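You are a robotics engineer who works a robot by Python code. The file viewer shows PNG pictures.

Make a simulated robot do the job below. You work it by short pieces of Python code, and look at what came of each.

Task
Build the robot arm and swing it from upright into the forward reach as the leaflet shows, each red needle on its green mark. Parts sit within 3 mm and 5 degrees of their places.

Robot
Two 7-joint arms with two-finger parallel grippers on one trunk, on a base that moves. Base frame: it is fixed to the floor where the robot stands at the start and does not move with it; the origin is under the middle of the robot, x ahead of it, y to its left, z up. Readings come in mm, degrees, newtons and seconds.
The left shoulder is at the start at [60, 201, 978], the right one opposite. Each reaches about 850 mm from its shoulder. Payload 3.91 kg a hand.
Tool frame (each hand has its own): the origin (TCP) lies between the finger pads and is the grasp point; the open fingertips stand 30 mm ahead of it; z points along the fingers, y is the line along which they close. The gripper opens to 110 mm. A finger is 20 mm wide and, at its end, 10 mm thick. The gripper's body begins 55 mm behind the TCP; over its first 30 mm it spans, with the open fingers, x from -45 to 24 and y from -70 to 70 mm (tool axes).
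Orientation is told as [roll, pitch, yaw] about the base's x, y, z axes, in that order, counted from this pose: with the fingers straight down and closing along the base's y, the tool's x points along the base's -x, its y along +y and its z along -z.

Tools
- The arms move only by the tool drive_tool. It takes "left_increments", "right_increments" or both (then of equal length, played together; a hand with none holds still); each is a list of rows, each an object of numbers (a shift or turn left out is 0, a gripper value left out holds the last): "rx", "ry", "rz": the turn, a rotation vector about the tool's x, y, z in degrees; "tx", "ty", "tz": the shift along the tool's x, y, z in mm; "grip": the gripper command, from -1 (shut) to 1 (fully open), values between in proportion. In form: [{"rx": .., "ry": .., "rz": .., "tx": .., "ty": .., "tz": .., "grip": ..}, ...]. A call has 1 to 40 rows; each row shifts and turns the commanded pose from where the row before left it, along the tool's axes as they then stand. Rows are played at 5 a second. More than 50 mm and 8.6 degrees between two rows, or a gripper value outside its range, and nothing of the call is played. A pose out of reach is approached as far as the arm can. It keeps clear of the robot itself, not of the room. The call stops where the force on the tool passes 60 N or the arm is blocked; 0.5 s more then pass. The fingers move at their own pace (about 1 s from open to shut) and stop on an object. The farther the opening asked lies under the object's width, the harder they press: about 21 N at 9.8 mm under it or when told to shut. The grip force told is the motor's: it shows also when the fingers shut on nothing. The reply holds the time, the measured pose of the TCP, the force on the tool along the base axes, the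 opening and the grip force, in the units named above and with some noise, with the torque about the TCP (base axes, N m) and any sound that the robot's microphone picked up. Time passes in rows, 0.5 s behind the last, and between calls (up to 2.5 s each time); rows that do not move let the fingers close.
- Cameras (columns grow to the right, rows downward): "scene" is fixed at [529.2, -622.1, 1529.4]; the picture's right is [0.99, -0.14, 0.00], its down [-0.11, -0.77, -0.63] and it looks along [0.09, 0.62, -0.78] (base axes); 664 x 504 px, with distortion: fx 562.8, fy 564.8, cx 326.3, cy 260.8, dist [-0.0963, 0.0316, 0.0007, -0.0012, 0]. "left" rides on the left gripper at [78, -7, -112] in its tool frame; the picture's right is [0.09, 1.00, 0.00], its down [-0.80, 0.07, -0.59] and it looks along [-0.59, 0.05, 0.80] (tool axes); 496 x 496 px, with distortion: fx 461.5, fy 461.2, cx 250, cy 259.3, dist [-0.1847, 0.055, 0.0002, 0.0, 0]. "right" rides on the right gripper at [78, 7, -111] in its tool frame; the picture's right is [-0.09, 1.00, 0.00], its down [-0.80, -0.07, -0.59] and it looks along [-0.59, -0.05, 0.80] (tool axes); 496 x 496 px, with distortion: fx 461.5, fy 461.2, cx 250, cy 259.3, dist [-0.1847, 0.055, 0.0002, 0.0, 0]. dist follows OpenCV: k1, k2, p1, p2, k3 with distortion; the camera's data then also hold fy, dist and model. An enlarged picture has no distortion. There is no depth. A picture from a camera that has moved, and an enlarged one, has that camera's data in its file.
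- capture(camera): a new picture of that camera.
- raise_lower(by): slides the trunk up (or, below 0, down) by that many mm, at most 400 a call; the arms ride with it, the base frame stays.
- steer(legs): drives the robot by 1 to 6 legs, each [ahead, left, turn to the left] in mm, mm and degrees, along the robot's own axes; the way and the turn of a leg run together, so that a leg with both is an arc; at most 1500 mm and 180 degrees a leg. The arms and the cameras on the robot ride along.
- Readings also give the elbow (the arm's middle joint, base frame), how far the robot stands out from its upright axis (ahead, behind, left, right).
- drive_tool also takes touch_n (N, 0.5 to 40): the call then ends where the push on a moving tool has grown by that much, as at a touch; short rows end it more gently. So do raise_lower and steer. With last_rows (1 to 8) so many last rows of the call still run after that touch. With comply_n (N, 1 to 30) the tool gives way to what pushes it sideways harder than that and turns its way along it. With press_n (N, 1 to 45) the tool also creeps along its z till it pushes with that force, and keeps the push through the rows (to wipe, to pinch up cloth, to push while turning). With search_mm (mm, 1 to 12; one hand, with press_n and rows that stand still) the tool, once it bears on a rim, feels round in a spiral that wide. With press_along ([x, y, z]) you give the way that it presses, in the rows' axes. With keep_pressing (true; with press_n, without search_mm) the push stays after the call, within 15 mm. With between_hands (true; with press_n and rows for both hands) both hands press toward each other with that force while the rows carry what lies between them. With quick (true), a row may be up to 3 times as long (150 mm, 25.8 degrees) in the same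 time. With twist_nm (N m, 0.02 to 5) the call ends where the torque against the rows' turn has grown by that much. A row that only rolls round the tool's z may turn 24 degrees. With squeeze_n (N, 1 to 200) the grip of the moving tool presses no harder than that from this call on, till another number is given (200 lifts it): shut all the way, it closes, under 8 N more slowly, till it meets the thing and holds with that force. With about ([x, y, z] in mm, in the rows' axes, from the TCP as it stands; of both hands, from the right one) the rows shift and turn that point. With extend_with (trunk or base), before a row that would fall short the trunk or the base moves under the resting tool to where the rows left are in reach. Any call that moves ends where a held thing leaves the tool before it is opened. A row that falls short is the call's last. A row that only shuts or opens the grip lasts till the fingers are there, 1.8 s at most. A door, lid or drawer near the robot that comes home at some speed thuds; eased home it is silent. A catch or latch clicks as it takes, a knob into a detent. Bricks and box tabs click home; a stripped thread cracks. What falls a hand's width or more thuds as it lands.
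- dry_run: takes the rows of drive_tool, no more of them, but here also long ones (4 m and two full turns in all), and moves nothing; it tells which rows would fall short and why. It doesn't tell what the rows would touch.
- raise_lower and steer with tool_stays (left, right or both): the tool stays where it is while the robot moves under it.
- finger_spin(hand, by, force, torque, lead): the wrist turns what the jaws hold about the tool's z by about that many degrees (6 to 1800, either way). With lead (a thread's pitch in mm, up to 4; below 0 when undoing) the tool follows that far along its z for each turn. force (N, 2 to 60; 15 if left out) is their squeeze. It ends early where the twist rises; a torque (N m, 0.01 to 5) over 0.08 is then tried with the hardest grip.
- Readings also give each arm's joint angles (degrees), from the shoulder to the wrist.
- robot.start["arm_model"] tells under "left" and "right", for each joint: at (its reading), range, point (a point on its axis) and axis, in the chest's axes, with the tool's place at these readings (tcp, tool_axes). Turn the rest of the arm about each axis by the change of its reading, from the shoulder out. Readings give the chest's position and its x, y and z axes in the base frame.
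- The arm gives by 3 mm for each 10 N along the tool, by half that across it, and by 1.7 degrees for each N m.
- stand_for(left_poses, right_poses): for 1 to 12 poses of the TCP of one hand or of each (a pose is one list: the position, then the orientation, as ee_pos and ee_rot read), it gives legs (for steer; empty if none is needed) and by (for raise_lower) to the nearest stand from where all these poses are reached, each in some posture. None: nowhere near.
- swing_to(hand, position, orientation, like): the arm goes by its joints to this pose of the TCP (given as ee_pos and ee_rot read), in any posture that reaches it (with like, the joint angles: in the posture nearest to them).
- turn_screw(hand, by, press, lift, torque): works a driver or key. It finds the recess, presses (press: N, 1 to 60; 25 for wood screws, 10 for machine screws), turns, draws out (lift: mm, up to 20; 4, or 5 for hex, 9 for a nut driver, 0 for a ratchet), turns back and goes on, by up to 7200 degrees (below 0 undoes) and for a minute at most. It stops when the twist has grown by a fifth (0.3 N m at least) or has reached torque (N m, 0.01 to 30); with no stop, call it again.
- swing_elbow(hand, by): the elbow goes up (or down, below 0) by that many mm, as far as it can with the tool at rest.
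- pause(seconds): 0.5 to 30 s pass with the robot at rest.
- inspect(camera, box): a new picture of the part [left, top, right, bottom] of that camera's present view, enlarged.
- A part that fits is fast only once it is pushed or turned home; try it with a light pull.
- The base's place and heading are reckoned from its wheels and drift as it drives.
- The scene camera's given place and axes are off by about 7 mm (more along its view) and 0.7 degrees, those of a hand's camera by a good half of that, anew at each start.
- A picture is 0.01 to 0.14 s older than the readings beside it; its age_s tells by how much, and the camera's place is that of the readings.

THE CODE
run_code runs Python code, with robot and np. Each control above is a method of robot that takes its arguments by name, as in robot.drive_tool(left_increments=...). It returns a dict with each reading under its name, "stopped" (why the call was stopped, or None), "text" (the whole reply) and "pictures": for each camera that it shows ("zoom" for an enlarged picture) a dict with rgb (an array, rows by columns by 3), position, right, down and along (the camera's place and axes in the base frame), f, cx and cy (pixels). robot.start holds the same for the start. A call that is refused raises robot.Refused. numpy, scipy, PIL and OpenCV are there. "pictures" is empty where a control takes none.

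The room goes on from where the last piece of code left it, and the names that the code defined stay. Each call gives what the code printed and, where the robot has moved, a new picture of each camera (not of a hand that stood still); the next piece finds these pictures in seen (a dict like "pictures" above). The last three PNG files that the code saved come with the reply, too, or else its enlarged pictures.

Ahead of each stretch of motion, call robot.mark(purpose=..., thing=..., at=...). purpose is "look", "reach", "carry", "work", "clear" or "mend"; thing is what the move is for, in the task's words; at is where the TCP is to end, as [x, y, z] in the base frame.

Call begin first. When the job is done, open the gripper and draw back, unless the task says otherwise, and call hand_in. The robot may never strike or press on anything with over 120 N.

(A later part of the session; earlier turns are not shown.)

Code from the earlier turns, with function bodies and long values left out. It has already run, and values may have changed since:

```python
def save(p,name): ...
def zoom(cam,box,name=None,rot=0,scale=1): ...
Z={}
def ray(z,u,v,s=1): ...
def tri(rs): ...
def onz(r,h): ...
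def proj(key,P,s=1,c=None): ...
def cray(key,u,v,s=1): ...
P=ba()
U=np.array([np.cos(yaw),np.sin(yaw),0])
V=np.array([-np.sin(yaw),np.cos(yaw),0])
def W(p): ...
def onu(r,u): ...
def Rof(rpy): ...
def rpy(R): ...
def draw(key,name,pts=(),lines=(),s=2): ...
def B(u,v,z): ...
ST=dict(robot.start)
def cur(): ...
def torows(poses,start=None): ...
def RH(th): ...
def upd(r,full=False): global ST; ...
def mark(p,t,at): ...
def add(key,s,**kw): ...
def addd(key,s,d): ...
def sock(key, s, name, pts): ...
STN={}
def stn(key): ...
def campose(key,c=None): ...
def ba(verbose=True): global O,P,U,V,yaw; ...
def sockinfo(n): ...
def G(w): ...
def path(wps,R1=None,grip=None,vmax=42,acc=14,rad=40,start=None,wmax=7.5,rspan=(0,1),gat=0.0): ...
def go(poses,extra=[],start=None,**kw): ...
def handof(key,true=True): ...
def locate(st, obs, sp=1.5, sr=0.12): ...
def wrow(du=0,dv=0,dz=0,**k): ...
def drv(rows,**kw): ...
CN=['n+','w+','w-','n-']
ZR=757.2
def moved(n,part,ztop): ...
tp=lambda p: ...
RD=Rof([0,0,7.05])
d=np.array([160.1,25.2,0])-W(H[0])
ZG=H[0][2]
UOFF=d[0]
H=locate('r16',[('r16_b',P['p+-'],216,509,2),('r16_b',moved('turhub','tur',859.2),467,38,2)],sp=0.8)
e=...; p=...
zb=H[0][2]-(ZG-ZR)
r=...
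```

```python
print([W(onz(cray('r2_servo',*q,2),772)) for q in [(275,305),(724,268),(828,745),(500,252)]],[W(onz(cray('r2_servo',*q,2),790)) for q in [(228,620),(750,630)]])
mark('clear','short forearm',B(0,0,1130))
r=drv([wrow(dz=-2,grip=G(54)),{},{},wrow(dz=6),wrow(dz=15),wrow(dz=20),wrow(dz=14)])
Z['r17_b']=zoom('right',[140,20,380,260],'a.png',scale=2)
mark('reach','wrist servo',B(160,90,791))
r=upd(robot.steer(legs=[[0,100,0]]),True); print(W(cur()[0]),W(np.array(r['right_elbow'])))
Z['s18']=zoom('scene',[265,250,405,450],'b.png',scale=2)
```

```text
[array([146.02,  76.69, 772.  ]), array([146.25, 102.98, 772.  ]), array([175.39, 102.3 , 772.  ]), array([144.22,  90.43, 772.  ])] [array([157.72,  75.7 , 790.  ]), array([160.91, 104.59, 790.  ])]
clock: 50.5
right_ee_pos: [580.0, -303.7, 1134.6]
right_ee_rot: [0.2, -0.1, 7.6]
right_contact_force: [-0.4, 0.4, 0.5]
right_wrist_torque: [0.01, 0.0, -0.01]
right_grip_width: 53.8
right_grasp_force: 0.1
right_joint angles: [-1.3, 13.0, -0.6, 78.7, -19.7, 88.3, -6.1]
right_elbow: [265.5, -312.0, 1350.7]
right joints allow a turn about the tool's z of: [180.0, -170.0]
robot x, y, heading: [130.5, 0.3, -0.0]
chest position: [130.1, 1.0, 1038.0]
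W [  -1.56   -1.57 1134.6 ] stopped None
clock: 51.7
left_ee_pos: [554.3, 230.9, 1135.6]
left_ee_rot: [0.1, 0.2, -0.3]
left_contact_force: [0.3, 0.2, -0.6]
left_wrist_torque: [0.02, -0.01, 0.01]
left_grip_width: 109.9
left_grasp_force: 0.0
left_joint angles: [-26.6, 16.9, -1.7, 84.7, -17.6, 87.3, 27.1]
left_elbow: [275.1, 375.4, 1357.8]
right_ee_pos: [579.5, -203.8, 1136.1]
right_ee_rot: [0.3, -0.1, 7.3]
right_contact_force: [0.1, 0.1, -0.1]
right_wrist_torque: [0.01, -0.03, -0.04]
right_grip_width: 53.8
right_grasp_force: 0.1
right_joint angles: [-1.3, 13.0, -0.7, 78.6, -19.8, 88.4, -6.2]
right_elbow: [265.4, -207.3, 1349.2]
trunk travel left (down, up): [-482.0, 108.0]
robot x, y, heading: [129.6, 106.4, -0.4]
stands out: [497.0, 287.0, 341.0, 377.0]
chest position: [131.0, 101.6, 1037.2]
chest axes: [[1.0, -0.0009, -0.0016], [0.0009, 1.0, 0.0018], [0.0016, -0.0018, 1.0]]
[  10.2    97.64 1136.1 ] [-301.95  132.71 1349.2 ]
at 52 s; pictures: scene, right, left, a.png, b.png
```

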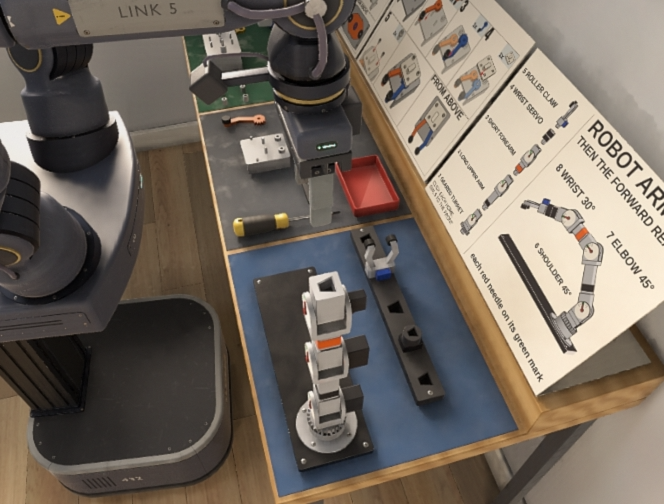

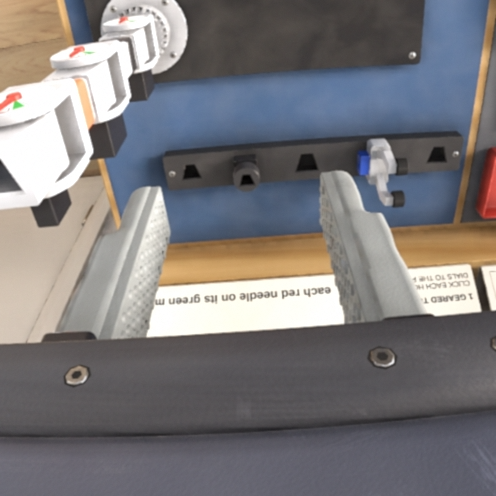

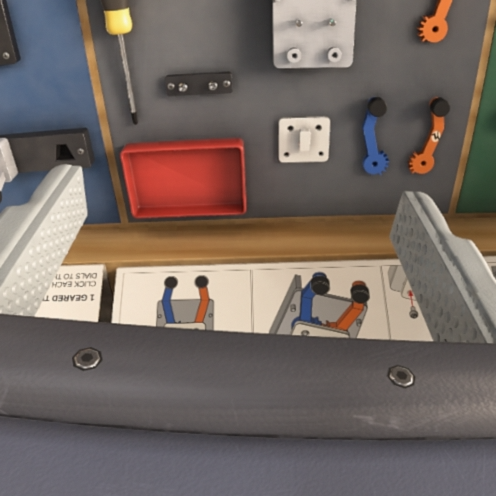

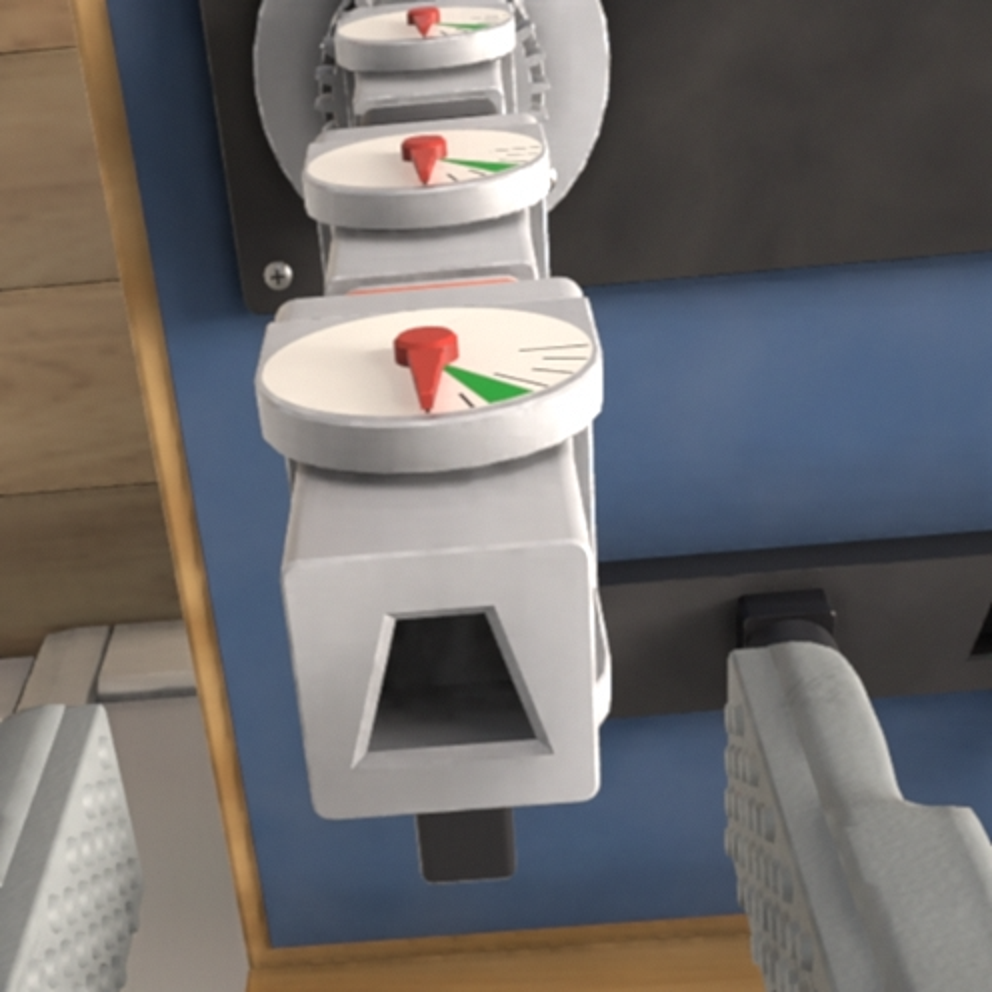

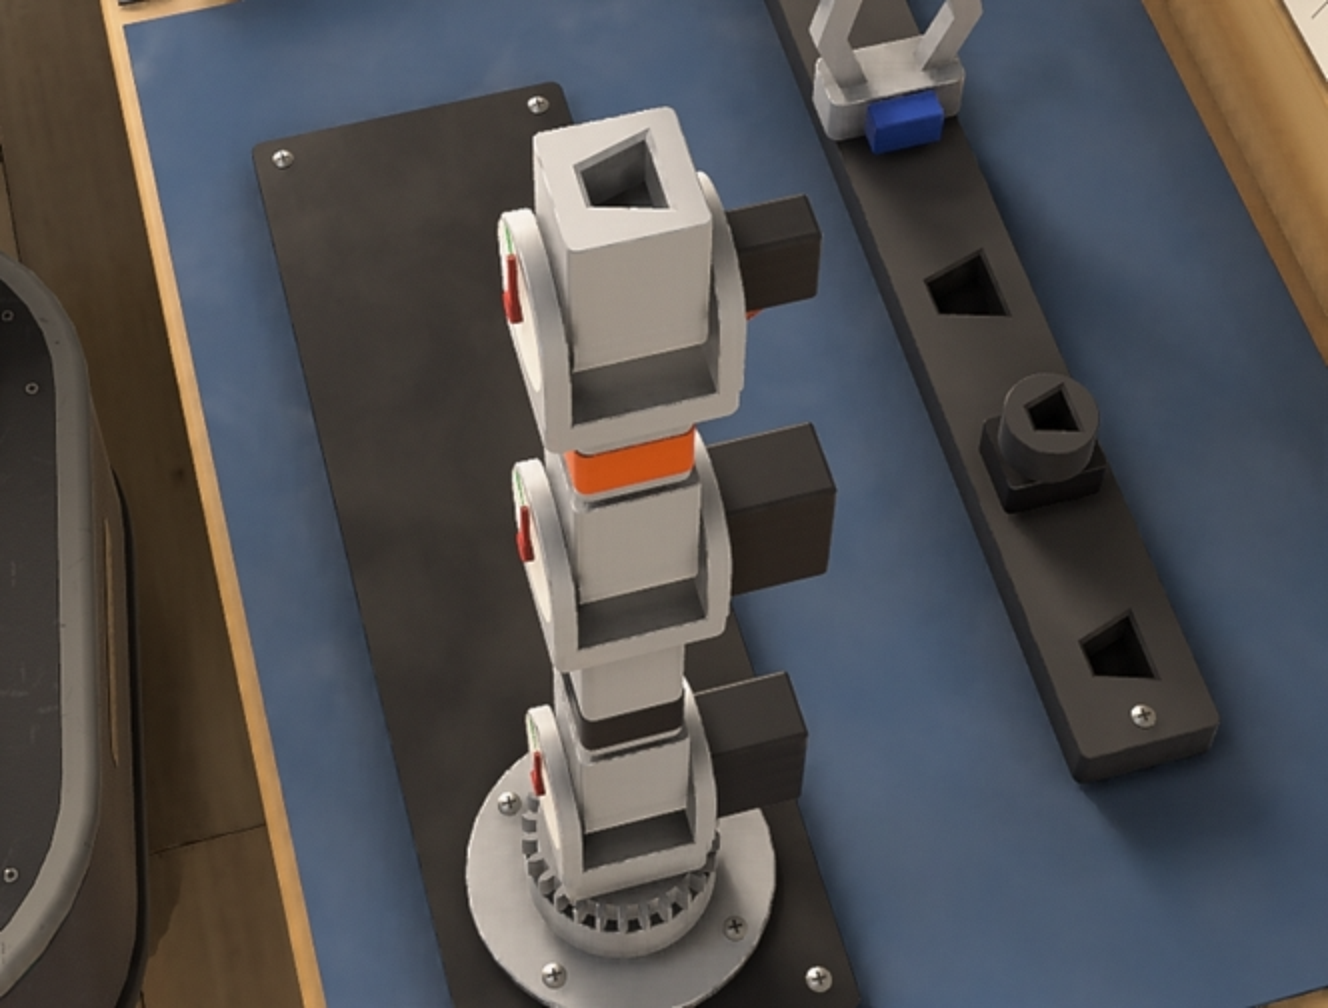

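```python
H=locate('r17',[('r17_b',P['p+-'],277,276,2),('r17_b',moved('turhub','tur',859.2),424,11,2)],sp=0.8)
q=[tri([cray('r17_b',*a,2),cray('s18',*b,2)]) for a,b in zip([(495,605),(554,752),(352,767),(383,614)],[(573,167),(651,129),(669,209),(586,208)])]
print([(W(a),b) for a,b in q],np.mean([W(a) for a,b in q],0))
r=go(path([B(155,96,1040),B(160,90.1,940),B(160,90.1,838)],RD,rad=[70,40]))
print('elbow',W(np.array(r['right_elbow'])))
Z['r19_s']=zoom('right',[160,110,340,290],'a.png',scale=2)
print(W(handof('r19_s',False)[0]))
```

```text
located [  -2.49   -1.55 1135.4 ] [ 0.3  -0.23  7.55] cost 3.2 [-0.68 -0.29  0.   -0.02  0.13 -0.12]
[(array([  -8.31,    5.84, 1083.59]), [0.56, 0.56]), (array([   8.72,   10.89, 1083.48]), [0.4, 0.4]), (array([   6.84,  -10.02, 1085.81]), [0.91, 0.91]), (array([  -8.61,   -5.06, 1084.51]), [0.47, 0.47])] [  -0.34    0.41 1084.35]
clock: 54.6
right_ee_pos: [730.2, -193.1, 838.4]
right_ee_rot: [-0.3, 0.2, 6.7]
right_contact_force: [-0.7, -0.4, -0.1]
right_wrist_torque: [-0.02, 0.01, -0.02]
right_grip_width: 53.8
right_grasp_force: 0.0
right_joint angles: [7.2, 55.0, -3.7, 65.0, -20.2, 58.3, -5.7]
right_elbow: [464.6, -197.0, 1211.3]
right joints allow a turn about the tool's z of: [210.0, -180.0]
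robot x, y, heading: [129.6, 106.6, -0.3]
chest position: [130.7, 103.1, 1037.6]
W [161.08  89.76 838.4 ] aim [160.   90.1 838. ]
elbow [-102.99  118.49 1211.3 ]
[160.98  89.88 837.5 ]
at 55 s; pictures: scene, right, a.png
```

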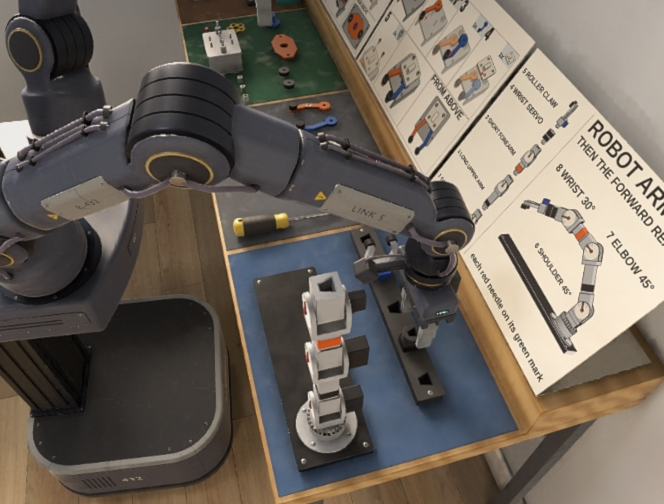

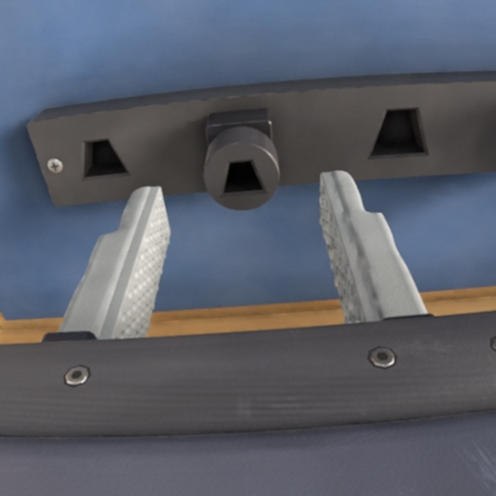

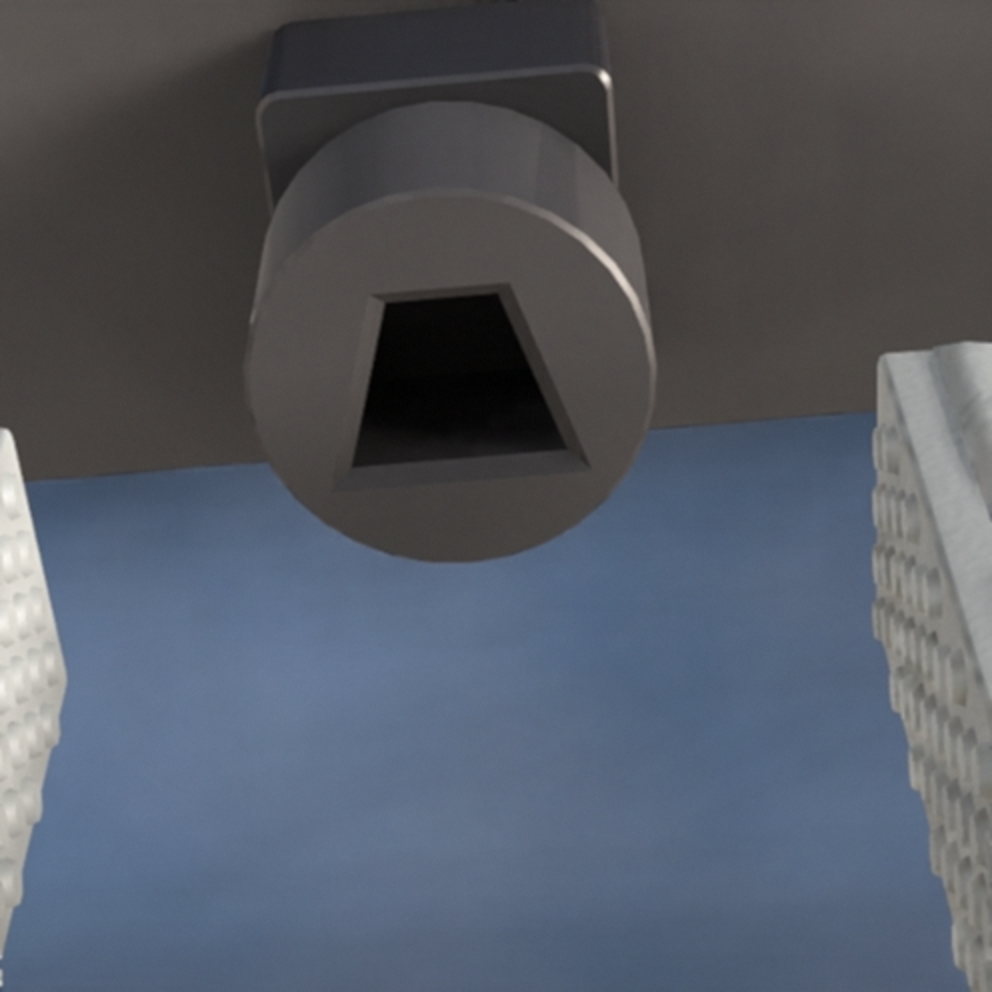

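```python
Z['r19_all']=dict(seen['right']); P['rk-']=onz(cray('s_fore',498,603,1.5),P['rk+'][2]); print(W(P['rk-']))
H=locate('r19',[('r19_s',P['servo'+c],*q,2) for c,q in zip(CN,[(511,283),(593,468),(331,491),(370,294)])]+[('r19_all',P['rk-'],54.5,165.5,1)],sr=0.25)
r=go(path([B(160,90.1,793.5)],RD,acc=8,start=H))
print('elbow',W(np.array(r['right_elbow'])))
Z['r20_s']=zoom('right',[150,130,340,320],'a.png',scale=2)
print(W(handof('r20_s',False)[0]))
```

```text
[160.05   2.76 759.24]
located [160.65  90.71 838.1 ] [-0.39  0.06  7.08] cost 3.2 [ 0.76 -0.26 -0.74 -0.12  0.02 -0.42]
clock: 56.0
right_ee_pos: [728.1, -193.1, 791.2]
right_ee_rot: [0.2, -0.1, 7.4]
right_contact_force: [0.0, -0.4, 0.6]
right_wrist_torque: [0.03, 0.01, 0.02]
right_grip_width: 53.8
right_grasp_force: 0.0
right_joint angles: [8.9, 59.4, -3.8, 65.3, -20.4, 53.0, -6.1]
right_elbow: [474.4, -199.3, 1184.1]
right joints allow a turn about the tool's z of: [210.0, -180.0]
robot x, y, heading: [129.6, 106.6, -0.3]
chest position: [130.7, 103.1, 1037.6]
W [158.99  90.02 791.2 ] aim [160.   90.1 793.5]
elbow [ -93.55  115.   1184.1 ]
[160.33  90.81 790.39]
at 56 s; pictures: scene, right, a.png
```

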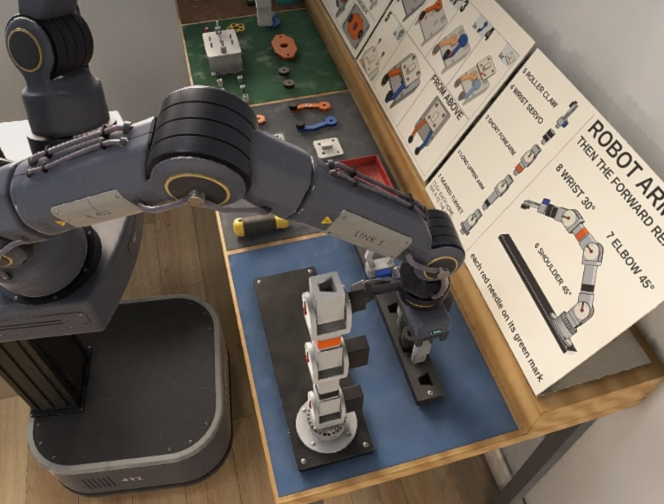

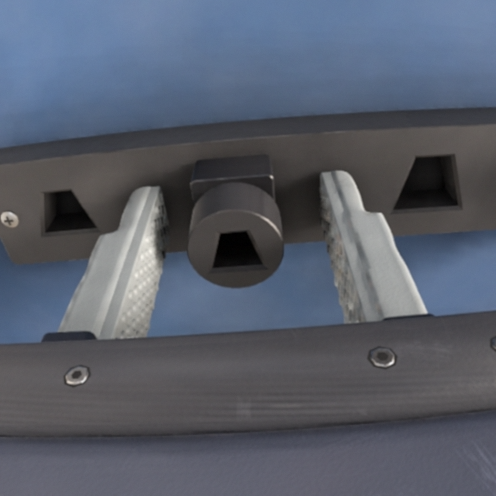

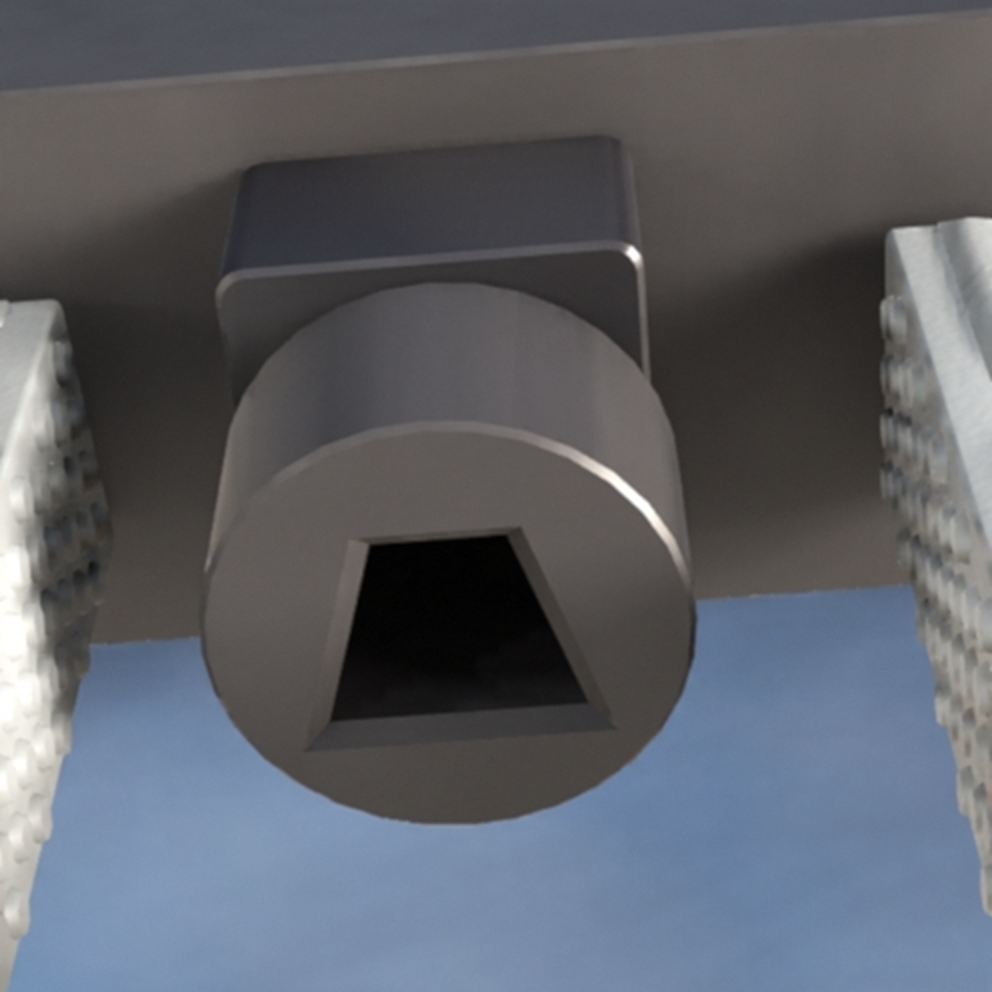

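```python
Z['r20_all']=dict(seen['right'])
H=locate('r20',[('r20_s',P['servo'+c],*q,2) for c,q in zip(CN,[(523,526),(618,728),(303,751),(350,539)])]+[('r20_all',P['rk-'],9.5,219.5,1)],sr=0.25)
d=np.array([160.0,90.1,0])-W(H[0]); ZG=H[0][2]+1.5; UOFF=d[0]; print(d)
r=drv([wrow(0,np.clip(d[1],-3,3),1.5,grip=-1),{},{},{},{}])
Z['r21_s']=zoom('right',[150,130,340,320],'c.png',scale=1)
if 24<ST['right_grip_width']<34:
    mark('carry','wrist servo',B(0,0,1083.5+ZG-ZR))
    r=drv([dict(tz=-4),dict(tz=-7),dict(tz=-8)],touch_n=15)
    if not r['stopped']:
        Z['r22_f']=zoom('right',[130,60,430,360]); S=handof('r22_f',False); S=((S[0]+cur()[0])/2,S[1])
        zh=1083.5+ZG-ZR+24
        pp=path([B(150,90,zh+28),B(-UOFF,0.5,zh+28),B(-UOFF,0.5,zh)],Rof([0,0,7.3]),rad=[95,22],start=S)
        t=robot.dry_run(right_increments=torows(pp,S))['text']; print(t)
        if 'every' in t:
            r=go(pp,extra=[{}],start=S)
            Z['r23_b']=zoom('right',[150,90,340,280],'a.png',scale=2)
            Z['s23']=zoom('scene',[275,240,385,330],'b.png',scale=1.5)
            print(W(handof('r23_b',False)[0]))
```

```text
located [159.53  91.95 791.42] [-0.17 -0.27  7.59] cost 5.4 [ 1.38 -0.27 -1.36 -0.07 -0.12 -0.52]
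[   0.47   -1.85 -791.42]
clock: 57.0
right_ee_pos: [729.4, -194.0, 793.1]
right_ee_rot: [0.2, -0.1, 7.4]
right_contact_force: [0.9, -1.0, 0.7]
right_mean force: [-0.17, 0.04, -0.2]
right_wrist_torque: [-0.02, 0.0, 0.01]
right_grip_width: 28.2
right_grasp_force: 20.5
right_joint angles: [9.0, 59.2, -3.7, 65.2, -20.4, 53.3, -6.3]
right_elbow: [475.4, -199.6, 1184.5]
right joints allow a turn about the tool's z of: [210.0, -180.0]
robot x, y, heading: [129.6, 106.6, -0.3]
chest position: [130.7, 103.1, 1037.6]
W [160.17  88.97 793.1 ] stopped None
clock: 58.3
right_ee_pos: [729.4, -194.6, 811.7]
right_ee_rot: [0.2, -0.2, 7.4]
right_contact_force: [0.2, -0.6, -0.1]
right_wrist_torque: [0.01, -0.03, 0.04]
right_grip_width: 28.2
right_grasp_force: 21.0
right_joint angles: [8.4, 57.3, -3.6, 65.3, -20.1, 55.2, -6.5]
right_elbow: [470.7, -197.7, 1195.8]
right joints allow a turn about the tool's z of: [210.0, -180.0]
robot x, y, heading: [129.6, 106.6, -0.3]
chest position: [130.7, 103.1, 1037.6]
W [160.1   88.37 811.7 ] stopped None
every row is in reach
clock: 62.1
right_ee_pos: [578.8, -298.1, 1144.0]
right_ee_rot: [-0.1, -0.2, 7.4]
right_contact_force: [0.4, -1.0, -0.4]
right_wrist_torque: [0.03, -0.03, 0.05]
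right_grip_width: 28.2
right_grasp_force: 20.9
right_joint angles: [7.6, 14.8, -5.7, 69.0, -18.2, 91.3, -21.7]
right_elbow: [273.2, -217.4, 1341.4]
right joints allow a turn about the tool's z of: [200.0, -150.0]
robot x, y, heading: [129.6, 106.6, -0.3]
chest position: [130.1, 103.5, 1037.7]
W [  -2.06    4.14 1144.  ] aim [  -0.47    0.5  1143.22]
[  -3.16    3.11 1142.24]
at 62 s; pictures: scene, right, c.png, a.png, b.png
```

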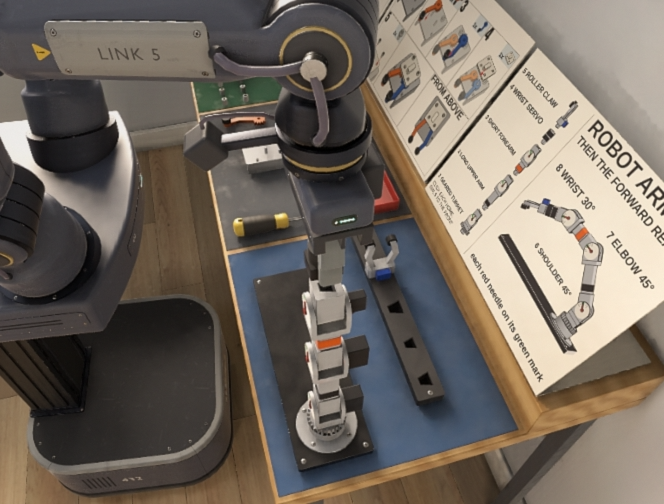

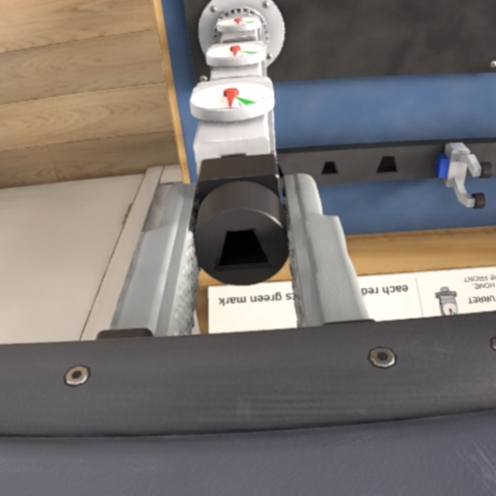

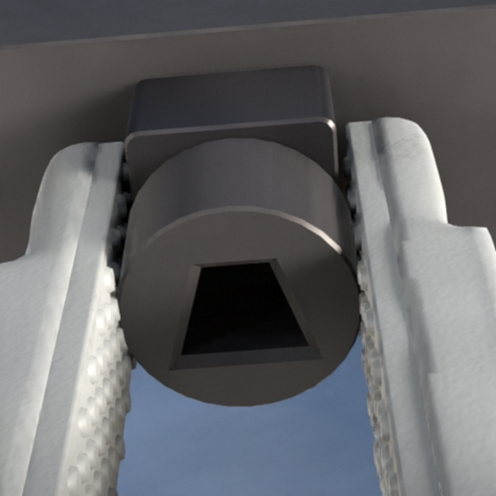

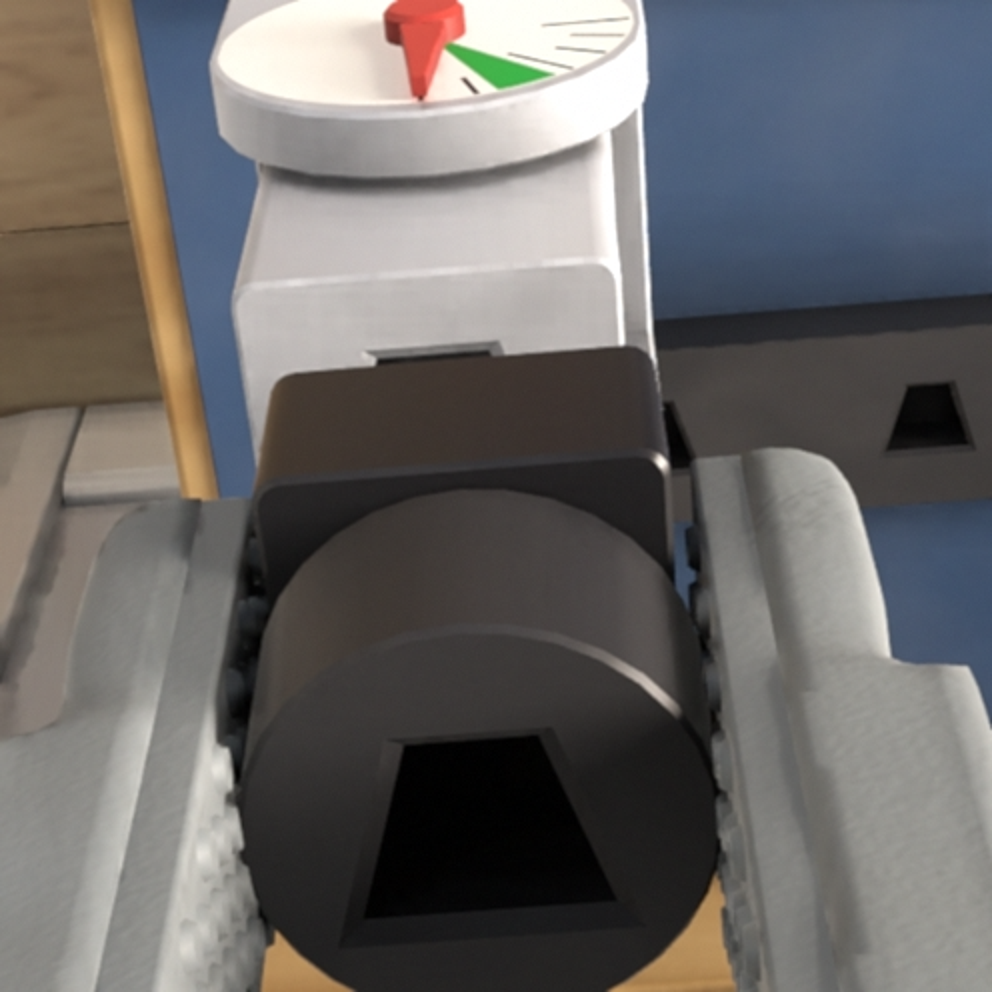

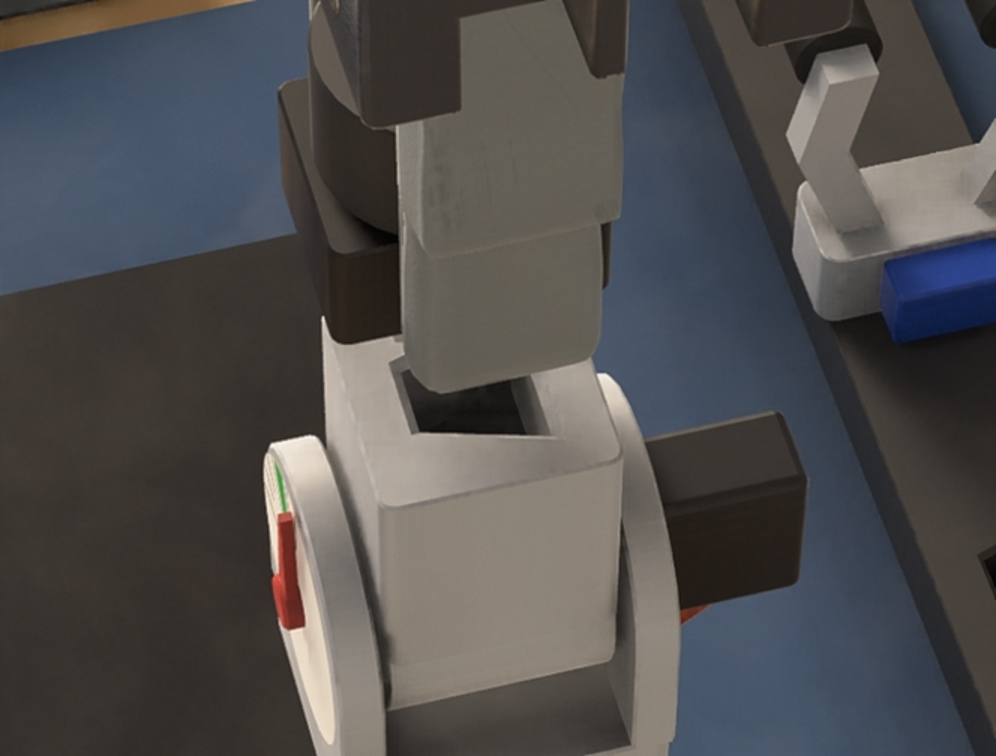

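```python
for c,qq in zip(CN,[(924,283),(985,247),(1012,317),(941,315)]): P['hole'+c]=onz(cray('s18',*qq,2),ZR)
FS=-0.34*U+0.41*V
H=locate('r23',[('r23_b',moved('foren+','fore',1083.8)+FS,499,341,2),('r23_b',moved('foren-','fore',1083.8)+FS,363,351,2)]+[('r23_b',P['hole'+c],*qq,2) for c,qq in zip(CN,[(955,381),(975,449),(884,452),(908,384)])],sp=1.0,sr=0.25)
zt=H[0][2]-(ZG-790.3)
qs=np.array([W(onz(cray('r23_b',*qq,2),zt)) for qq in [(552,727),(647,925),(338,948),(385,739)]]); print(qs,qs.mean(0))
for a,b in [((262,489),(333,252)),((662,459),(281,87))]:
    p,e=tri([cray('r23_b',*a,2),cray('s23',*b,1.5)]); print(W(p),e)
for a,b in [((224,281),(276,227)),((635,251),(235,118))]:
    p,e=tri([cray('r20_s',*a,2),cray('s_fore',*b,1.5)]); print('rack',W(p)-[160,90.1,0],e)
print([W(onz(cray('s23',*qq,1.5),1083.8)) for qq in [(387,361),(558,437),(411,434)]])
```

```text
located [  -9.53   -4.91 1158.06] [ 8.25 -0.66 11.72] cost 2102.5 [-30.59   5.77 -14.24   0.48   9.33   1.28]
[[ -16.     -0.16 1155.44]
 [  -0.84    5.84 1155.44]
 [  -1.39  -13.34 1155.44]
 [ -16.17   -9.87 1155.44]] [  -8.6    -4.38 1155.44]
[ -20.18  -14.84 1132.61] [0.84, 0.84]
[ -19.03   11.71 1129.19] [0.35, 0.35]
rack [-16.01 -12.42 773.94] [0.13, 0.13]
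rack [-15.08  12.41 772.5 ] [0.06, 0.06]
[array([  -8.92,    5.94, 1083.8 ]), array([   7.25,   -9.67, 1083.8 ]), array([  -8.89,   -4.88, 1083.8 ])]
at 62 s; pictures: none, as the robot has not moved
```

```python
STN['r23']=np.zeros(6)
Z['r23_c']=zoom('right',[366,115,496,245],'a.png',scale=2)
Z['r23_d']=zoom('right',[180,0,300,120],'b.png',scale=2)
```

```text
at 62 s; pictures: a.png, b.png
```

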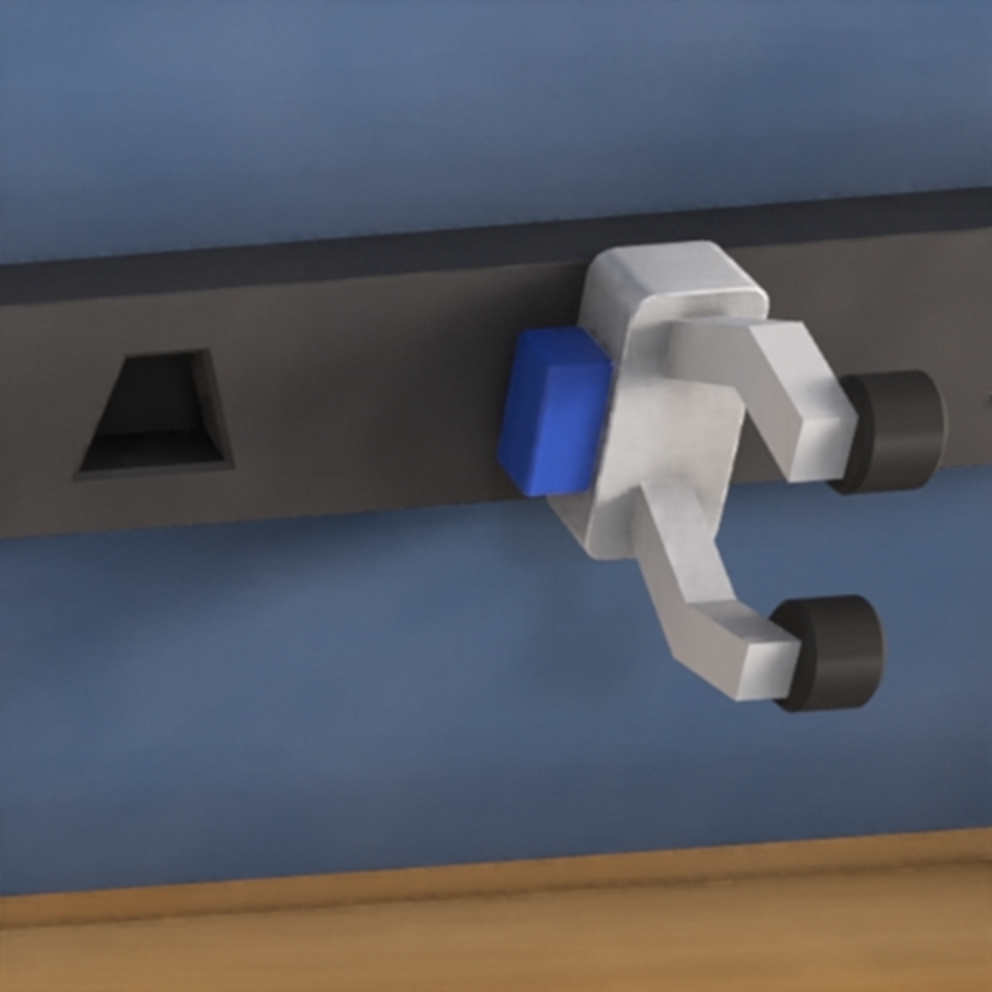

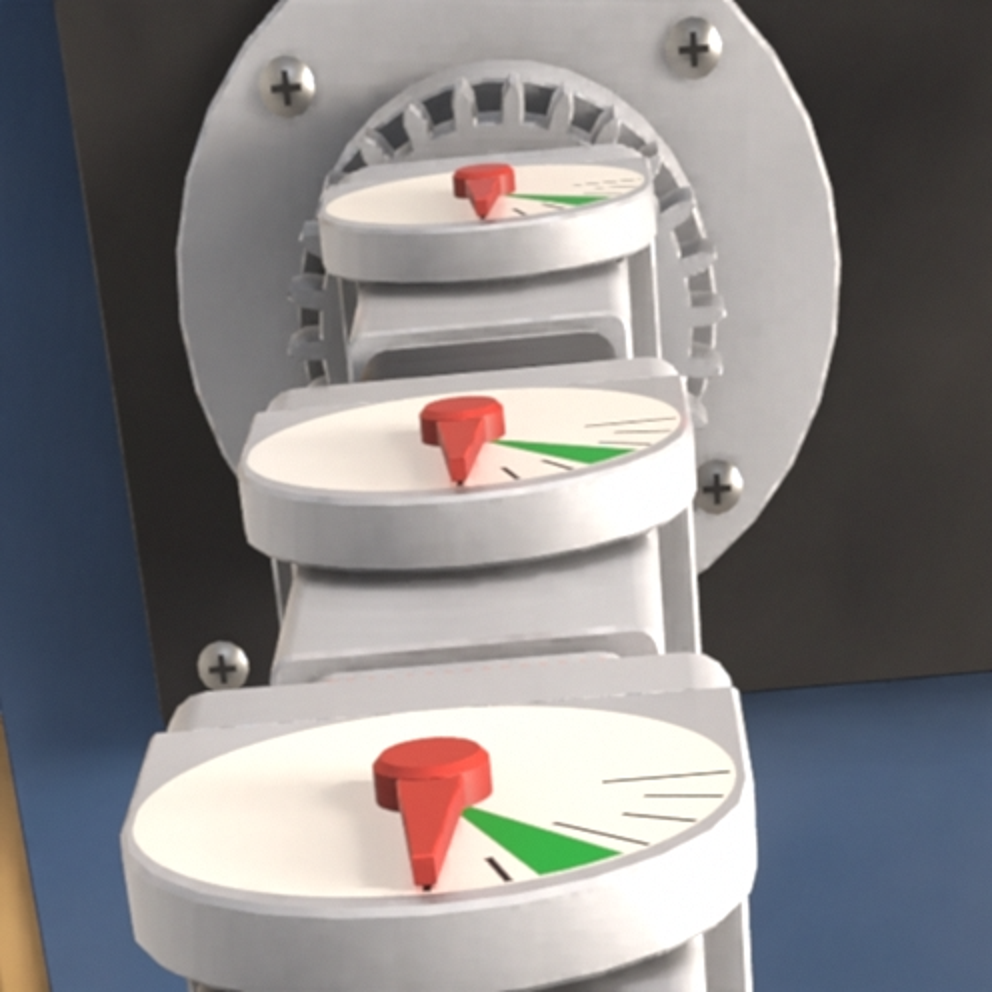

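```python
ob=[('r23_b',moved('foren+','fore',1083.8)+FS,499,341,2),('r23_b',moved('foren-','fore',1083.8)+FS,363,351,2)]
ob+=[('r23_d',P[n],*qq,2) for n,qq in {'f--':(287,88),'f-+':(693,48),'f++':(717,489),'p+-':(223,669)}.items()]
ob+=[('r23_c',P[n],*qq,2) for n,qq in {'c1':(857,417),'c4':(803,419),'c5':(801,641),'c7':(737,701)}.items()]
H=locate('r23',ob,sp=1.5,sr=0.25)
zt=H[0][2]-(ZG-790.3)
qs=np.array([W(onz(cray('r23_b',*qq,2),zt)) for qq in [(552,727),(647,925),(338,948),(385,739)]]); print(qs,qs.mean(0))
for a,b in [((262,489),(333,252)),((662,459),(281,87))]:
    p,e=tri([cray('r23_b',*a,2),cray('s23',*b,1.5)]); print(W(p),e)
```

```text
located [  -2.9     4.29 1143.47] [-0.07 -0.19  7.42] cost 11.3 [ 1.06  0.64 -0.9  -0.09  0.06 -0.2 ]
[[  -9.47    9.04 1140.85]
 [   5.39   13.79 1140.85]
 [   5.55   -5.33 1140.85]
 [  -9.47   -0.65 1140.85]] [  -2.      4.21 1140.85]
[ -17.93   -7.99 1124.53] [0.12, 0.12]
[ -17.61   16.59 1123.79] [0.21, 0.21]
at 62 s; pictures: none, as the robot has not moved
```

```python
mark('work','wrist servo',B(-1.3,0.4,1119.5))
r=drv([wrow(1.5,-3.8,-2.5)]+[wrow(dz=-3)]*9,touch_n=8)
if 'snap' in r['text']:
    r=drv([wrow(dz=-2),wrow(dz=-2),{},wrow(dz=3),wrow(dz=3.3),{},{}])
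Z['r24_b']=zoom('right',[150,90,340,280],'a.png',scale=2)
Z['s24']=zoom('scene',[275,240,385,330],'b.png',scale=1.5)
```

```text
clock: 64.8
right_ee_pos: [580.9, -304.1, 1118.9]
right_ee_rot: [0.2, -0.3, 7.3]
right_contact_force: [0.1, 2.5, 0.6]
right_wrist_torque: [0.1, -0.03, 0.04]
right_grip_width: 28.2
right_grasp_force: 21.1
right_joint angles: [9.1, 15.5, -6.2, 71.9, -17.5, 87.2, -22.4]
right_elbow: [278.0, -222.8, 1340.0]
right joints allow a turn about the tool's z of: [200.0, -150.0]
robot x, y, heading: [129.6, 106.6, -0.3]
chest position: [130.1, 103.9, 1037.6]
heard: snap
stopped in row 10 (right hand): the force on the tool changed by as much as was asked; the commanded pose now lies on the row's line, as far along as the tool got
W [  -0.72   -2.08 1118.9 ] stopped stopped in row 10 (right hand): the force on the tool changed by as much as was asked; the commanded pose now lies on the row's line, as far along as the tool got
clock: 66.2
right_ee_pos: [581.0, -304.5, 1118.9]
right_ee_rot: [0.2, -0.3, 7.3]
right_contact_force: [-0.1, 3.0, -4.0]
right_mean force: [-0.03, 3.37, -3.76]
right_wrist_torque: [0.18, -0.1, -0.01]
right_grip_width: 28.2
right_grasp_force: 21.2
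right_joint angles: [9.1, 15.5, -6.2, 71.9, -17.5, 87.3, -22.4]
right_elbow: [278.0, -222.8, 1340.0]
right joints allow a turn about the tool's z of: [200.0, -150.0]
robot x, y, heading: [129.6, 106.6, -0.3]
chest position: [130.3, 103.7, 1037.6]
W [  -0.67   -2.48 1118.9 ] stopped None
at 66 s; pictures: scene, right, a.png, b.png
```

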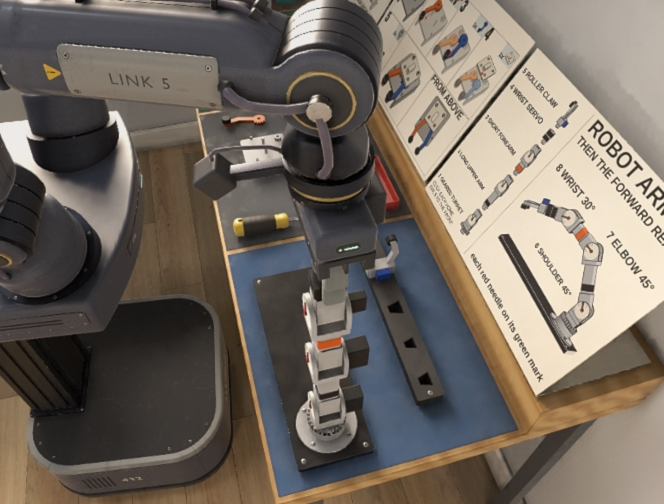

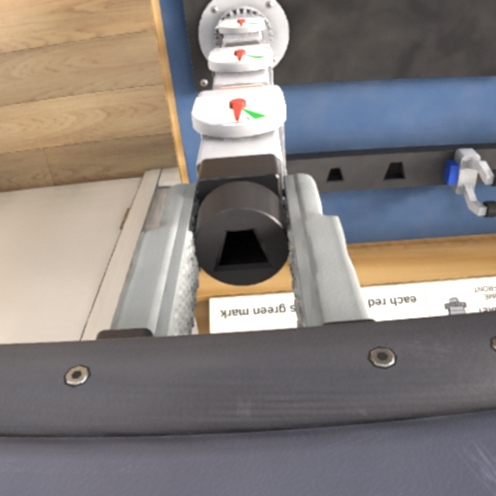

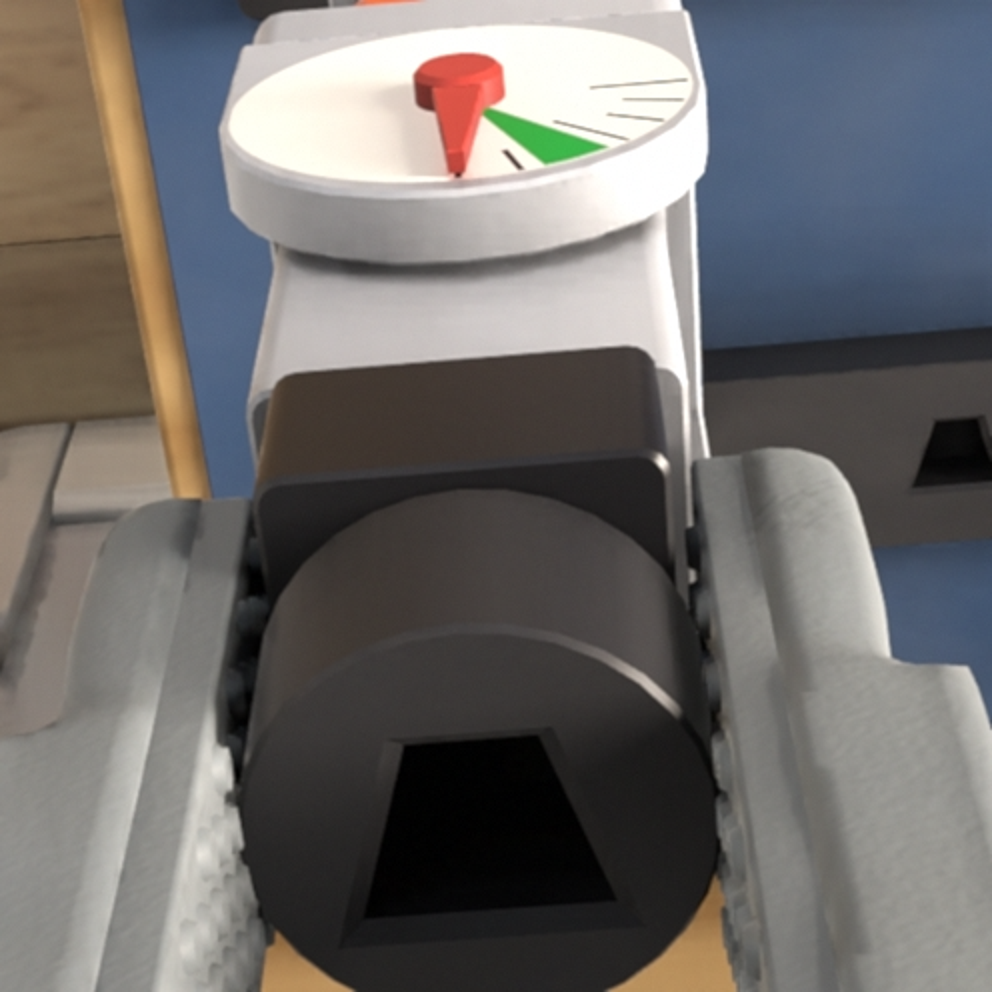

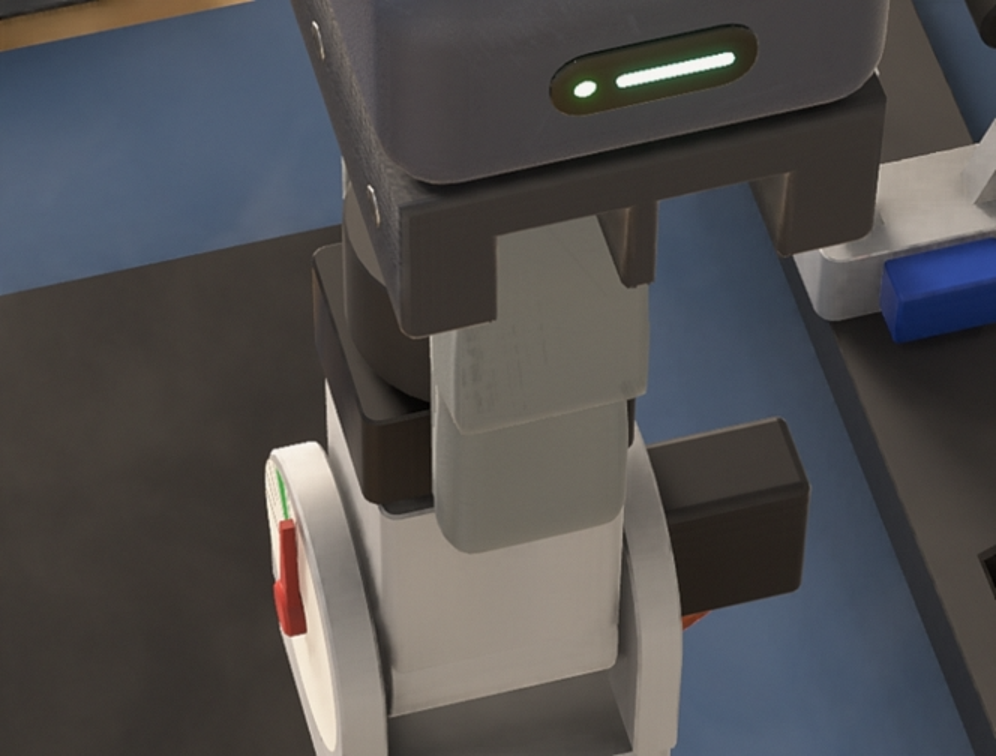

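```python
CC=np.array([160.1,240.2,ZR])
def t2(name,*obs):
    p,e=tri([cray(*o) for o in obs]); print(name,W(p)-CC,e); return p
print([W(P['c%d'%i])-CC for i in range(1,9)])
t2('blue top outer front',('r2_claw',120,322,2),('s_tur',298,265,1.5),('r23_c',548,366,2))
t2('blue top inner front',('r2_claw',233,318,2),('s_tur',281,233,1.5),('r23_c',611,361,2))
t2('blue bottom outer front',('r2_claw',92,283,2),('s_tur',295,318,1.5),('r23_c',519,331,2))
t2('blue top inner back',('r2_claw',217,568,2),('s_tur',398,208,1.5),('r23_c',592,490,2))
t2('body top front-',('r2_claw',266,186,2),('s_tur',219,230,1.5),('r23_c',638,300,2))
t2('body top front+',('l_rack',287,378,2),('s_tur',190,153,1.5),('r23_c',767,293,2))
t2('elbow front',('r2_claw',427,179,2),('s_tur',192,129,1.5),('r23_c',748,326,2))
def circ(c,r,ax='v',n=30):
    a=np.linspace(0,2*np.pi,n)
    return [B(c[0]+r*np.cos(t),c[1],c[2]+r*np.sin(t)) if ax=='v' else B(c[0],c[1]+r*np.cos(t),c[2]+r*np.sin(t)) for t in a]
L=[circ(CC+[s*20,v,65],9) for s in (1,-1) for v in (5,15.5)]
draw('r2_claw','a.png',lines=L); draw('s_up','b.png',lines=L,s=1.5)
```

```text
[array([-23.99,   4.21,  67.83]), array([-13.97,   4.06,  67.91]), array([-14.31,  -4.21,  69.05]), array([-24.15,  -3.79,  68.02]), array([14.19,  4.29, 67.53]), array([24.33,  4.3 , 67.66]), array([24.15, -3.78, 67.72]), array([13.76, -4.01, 68.16])]
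blue top outer front [-12.63 -22.37  20.08] [0.37, 0.83, 0.7]
blue top inner front [-11.47 -11.26  16.72] [0.07, 0.05, 0.08]
blue bottom outer front [-11.39 -21.46   2.62] [0.24, 0.4, 0.17]
blue top inner back [ 12.29 -10.52  16.13] [0.34, 0.26, 0.57]
body top front- [-23.65 -10.3   20.44] [0.2, 0.18, 0.29]
body top front+ [-22.4   10.71  18.96] [0.62, 0.58, 0.08]
elbow front [-28.82  -3.73  44.49] [0.19, 0.34, 0.15]
at 66 s; pictures: a.png, b.png
```

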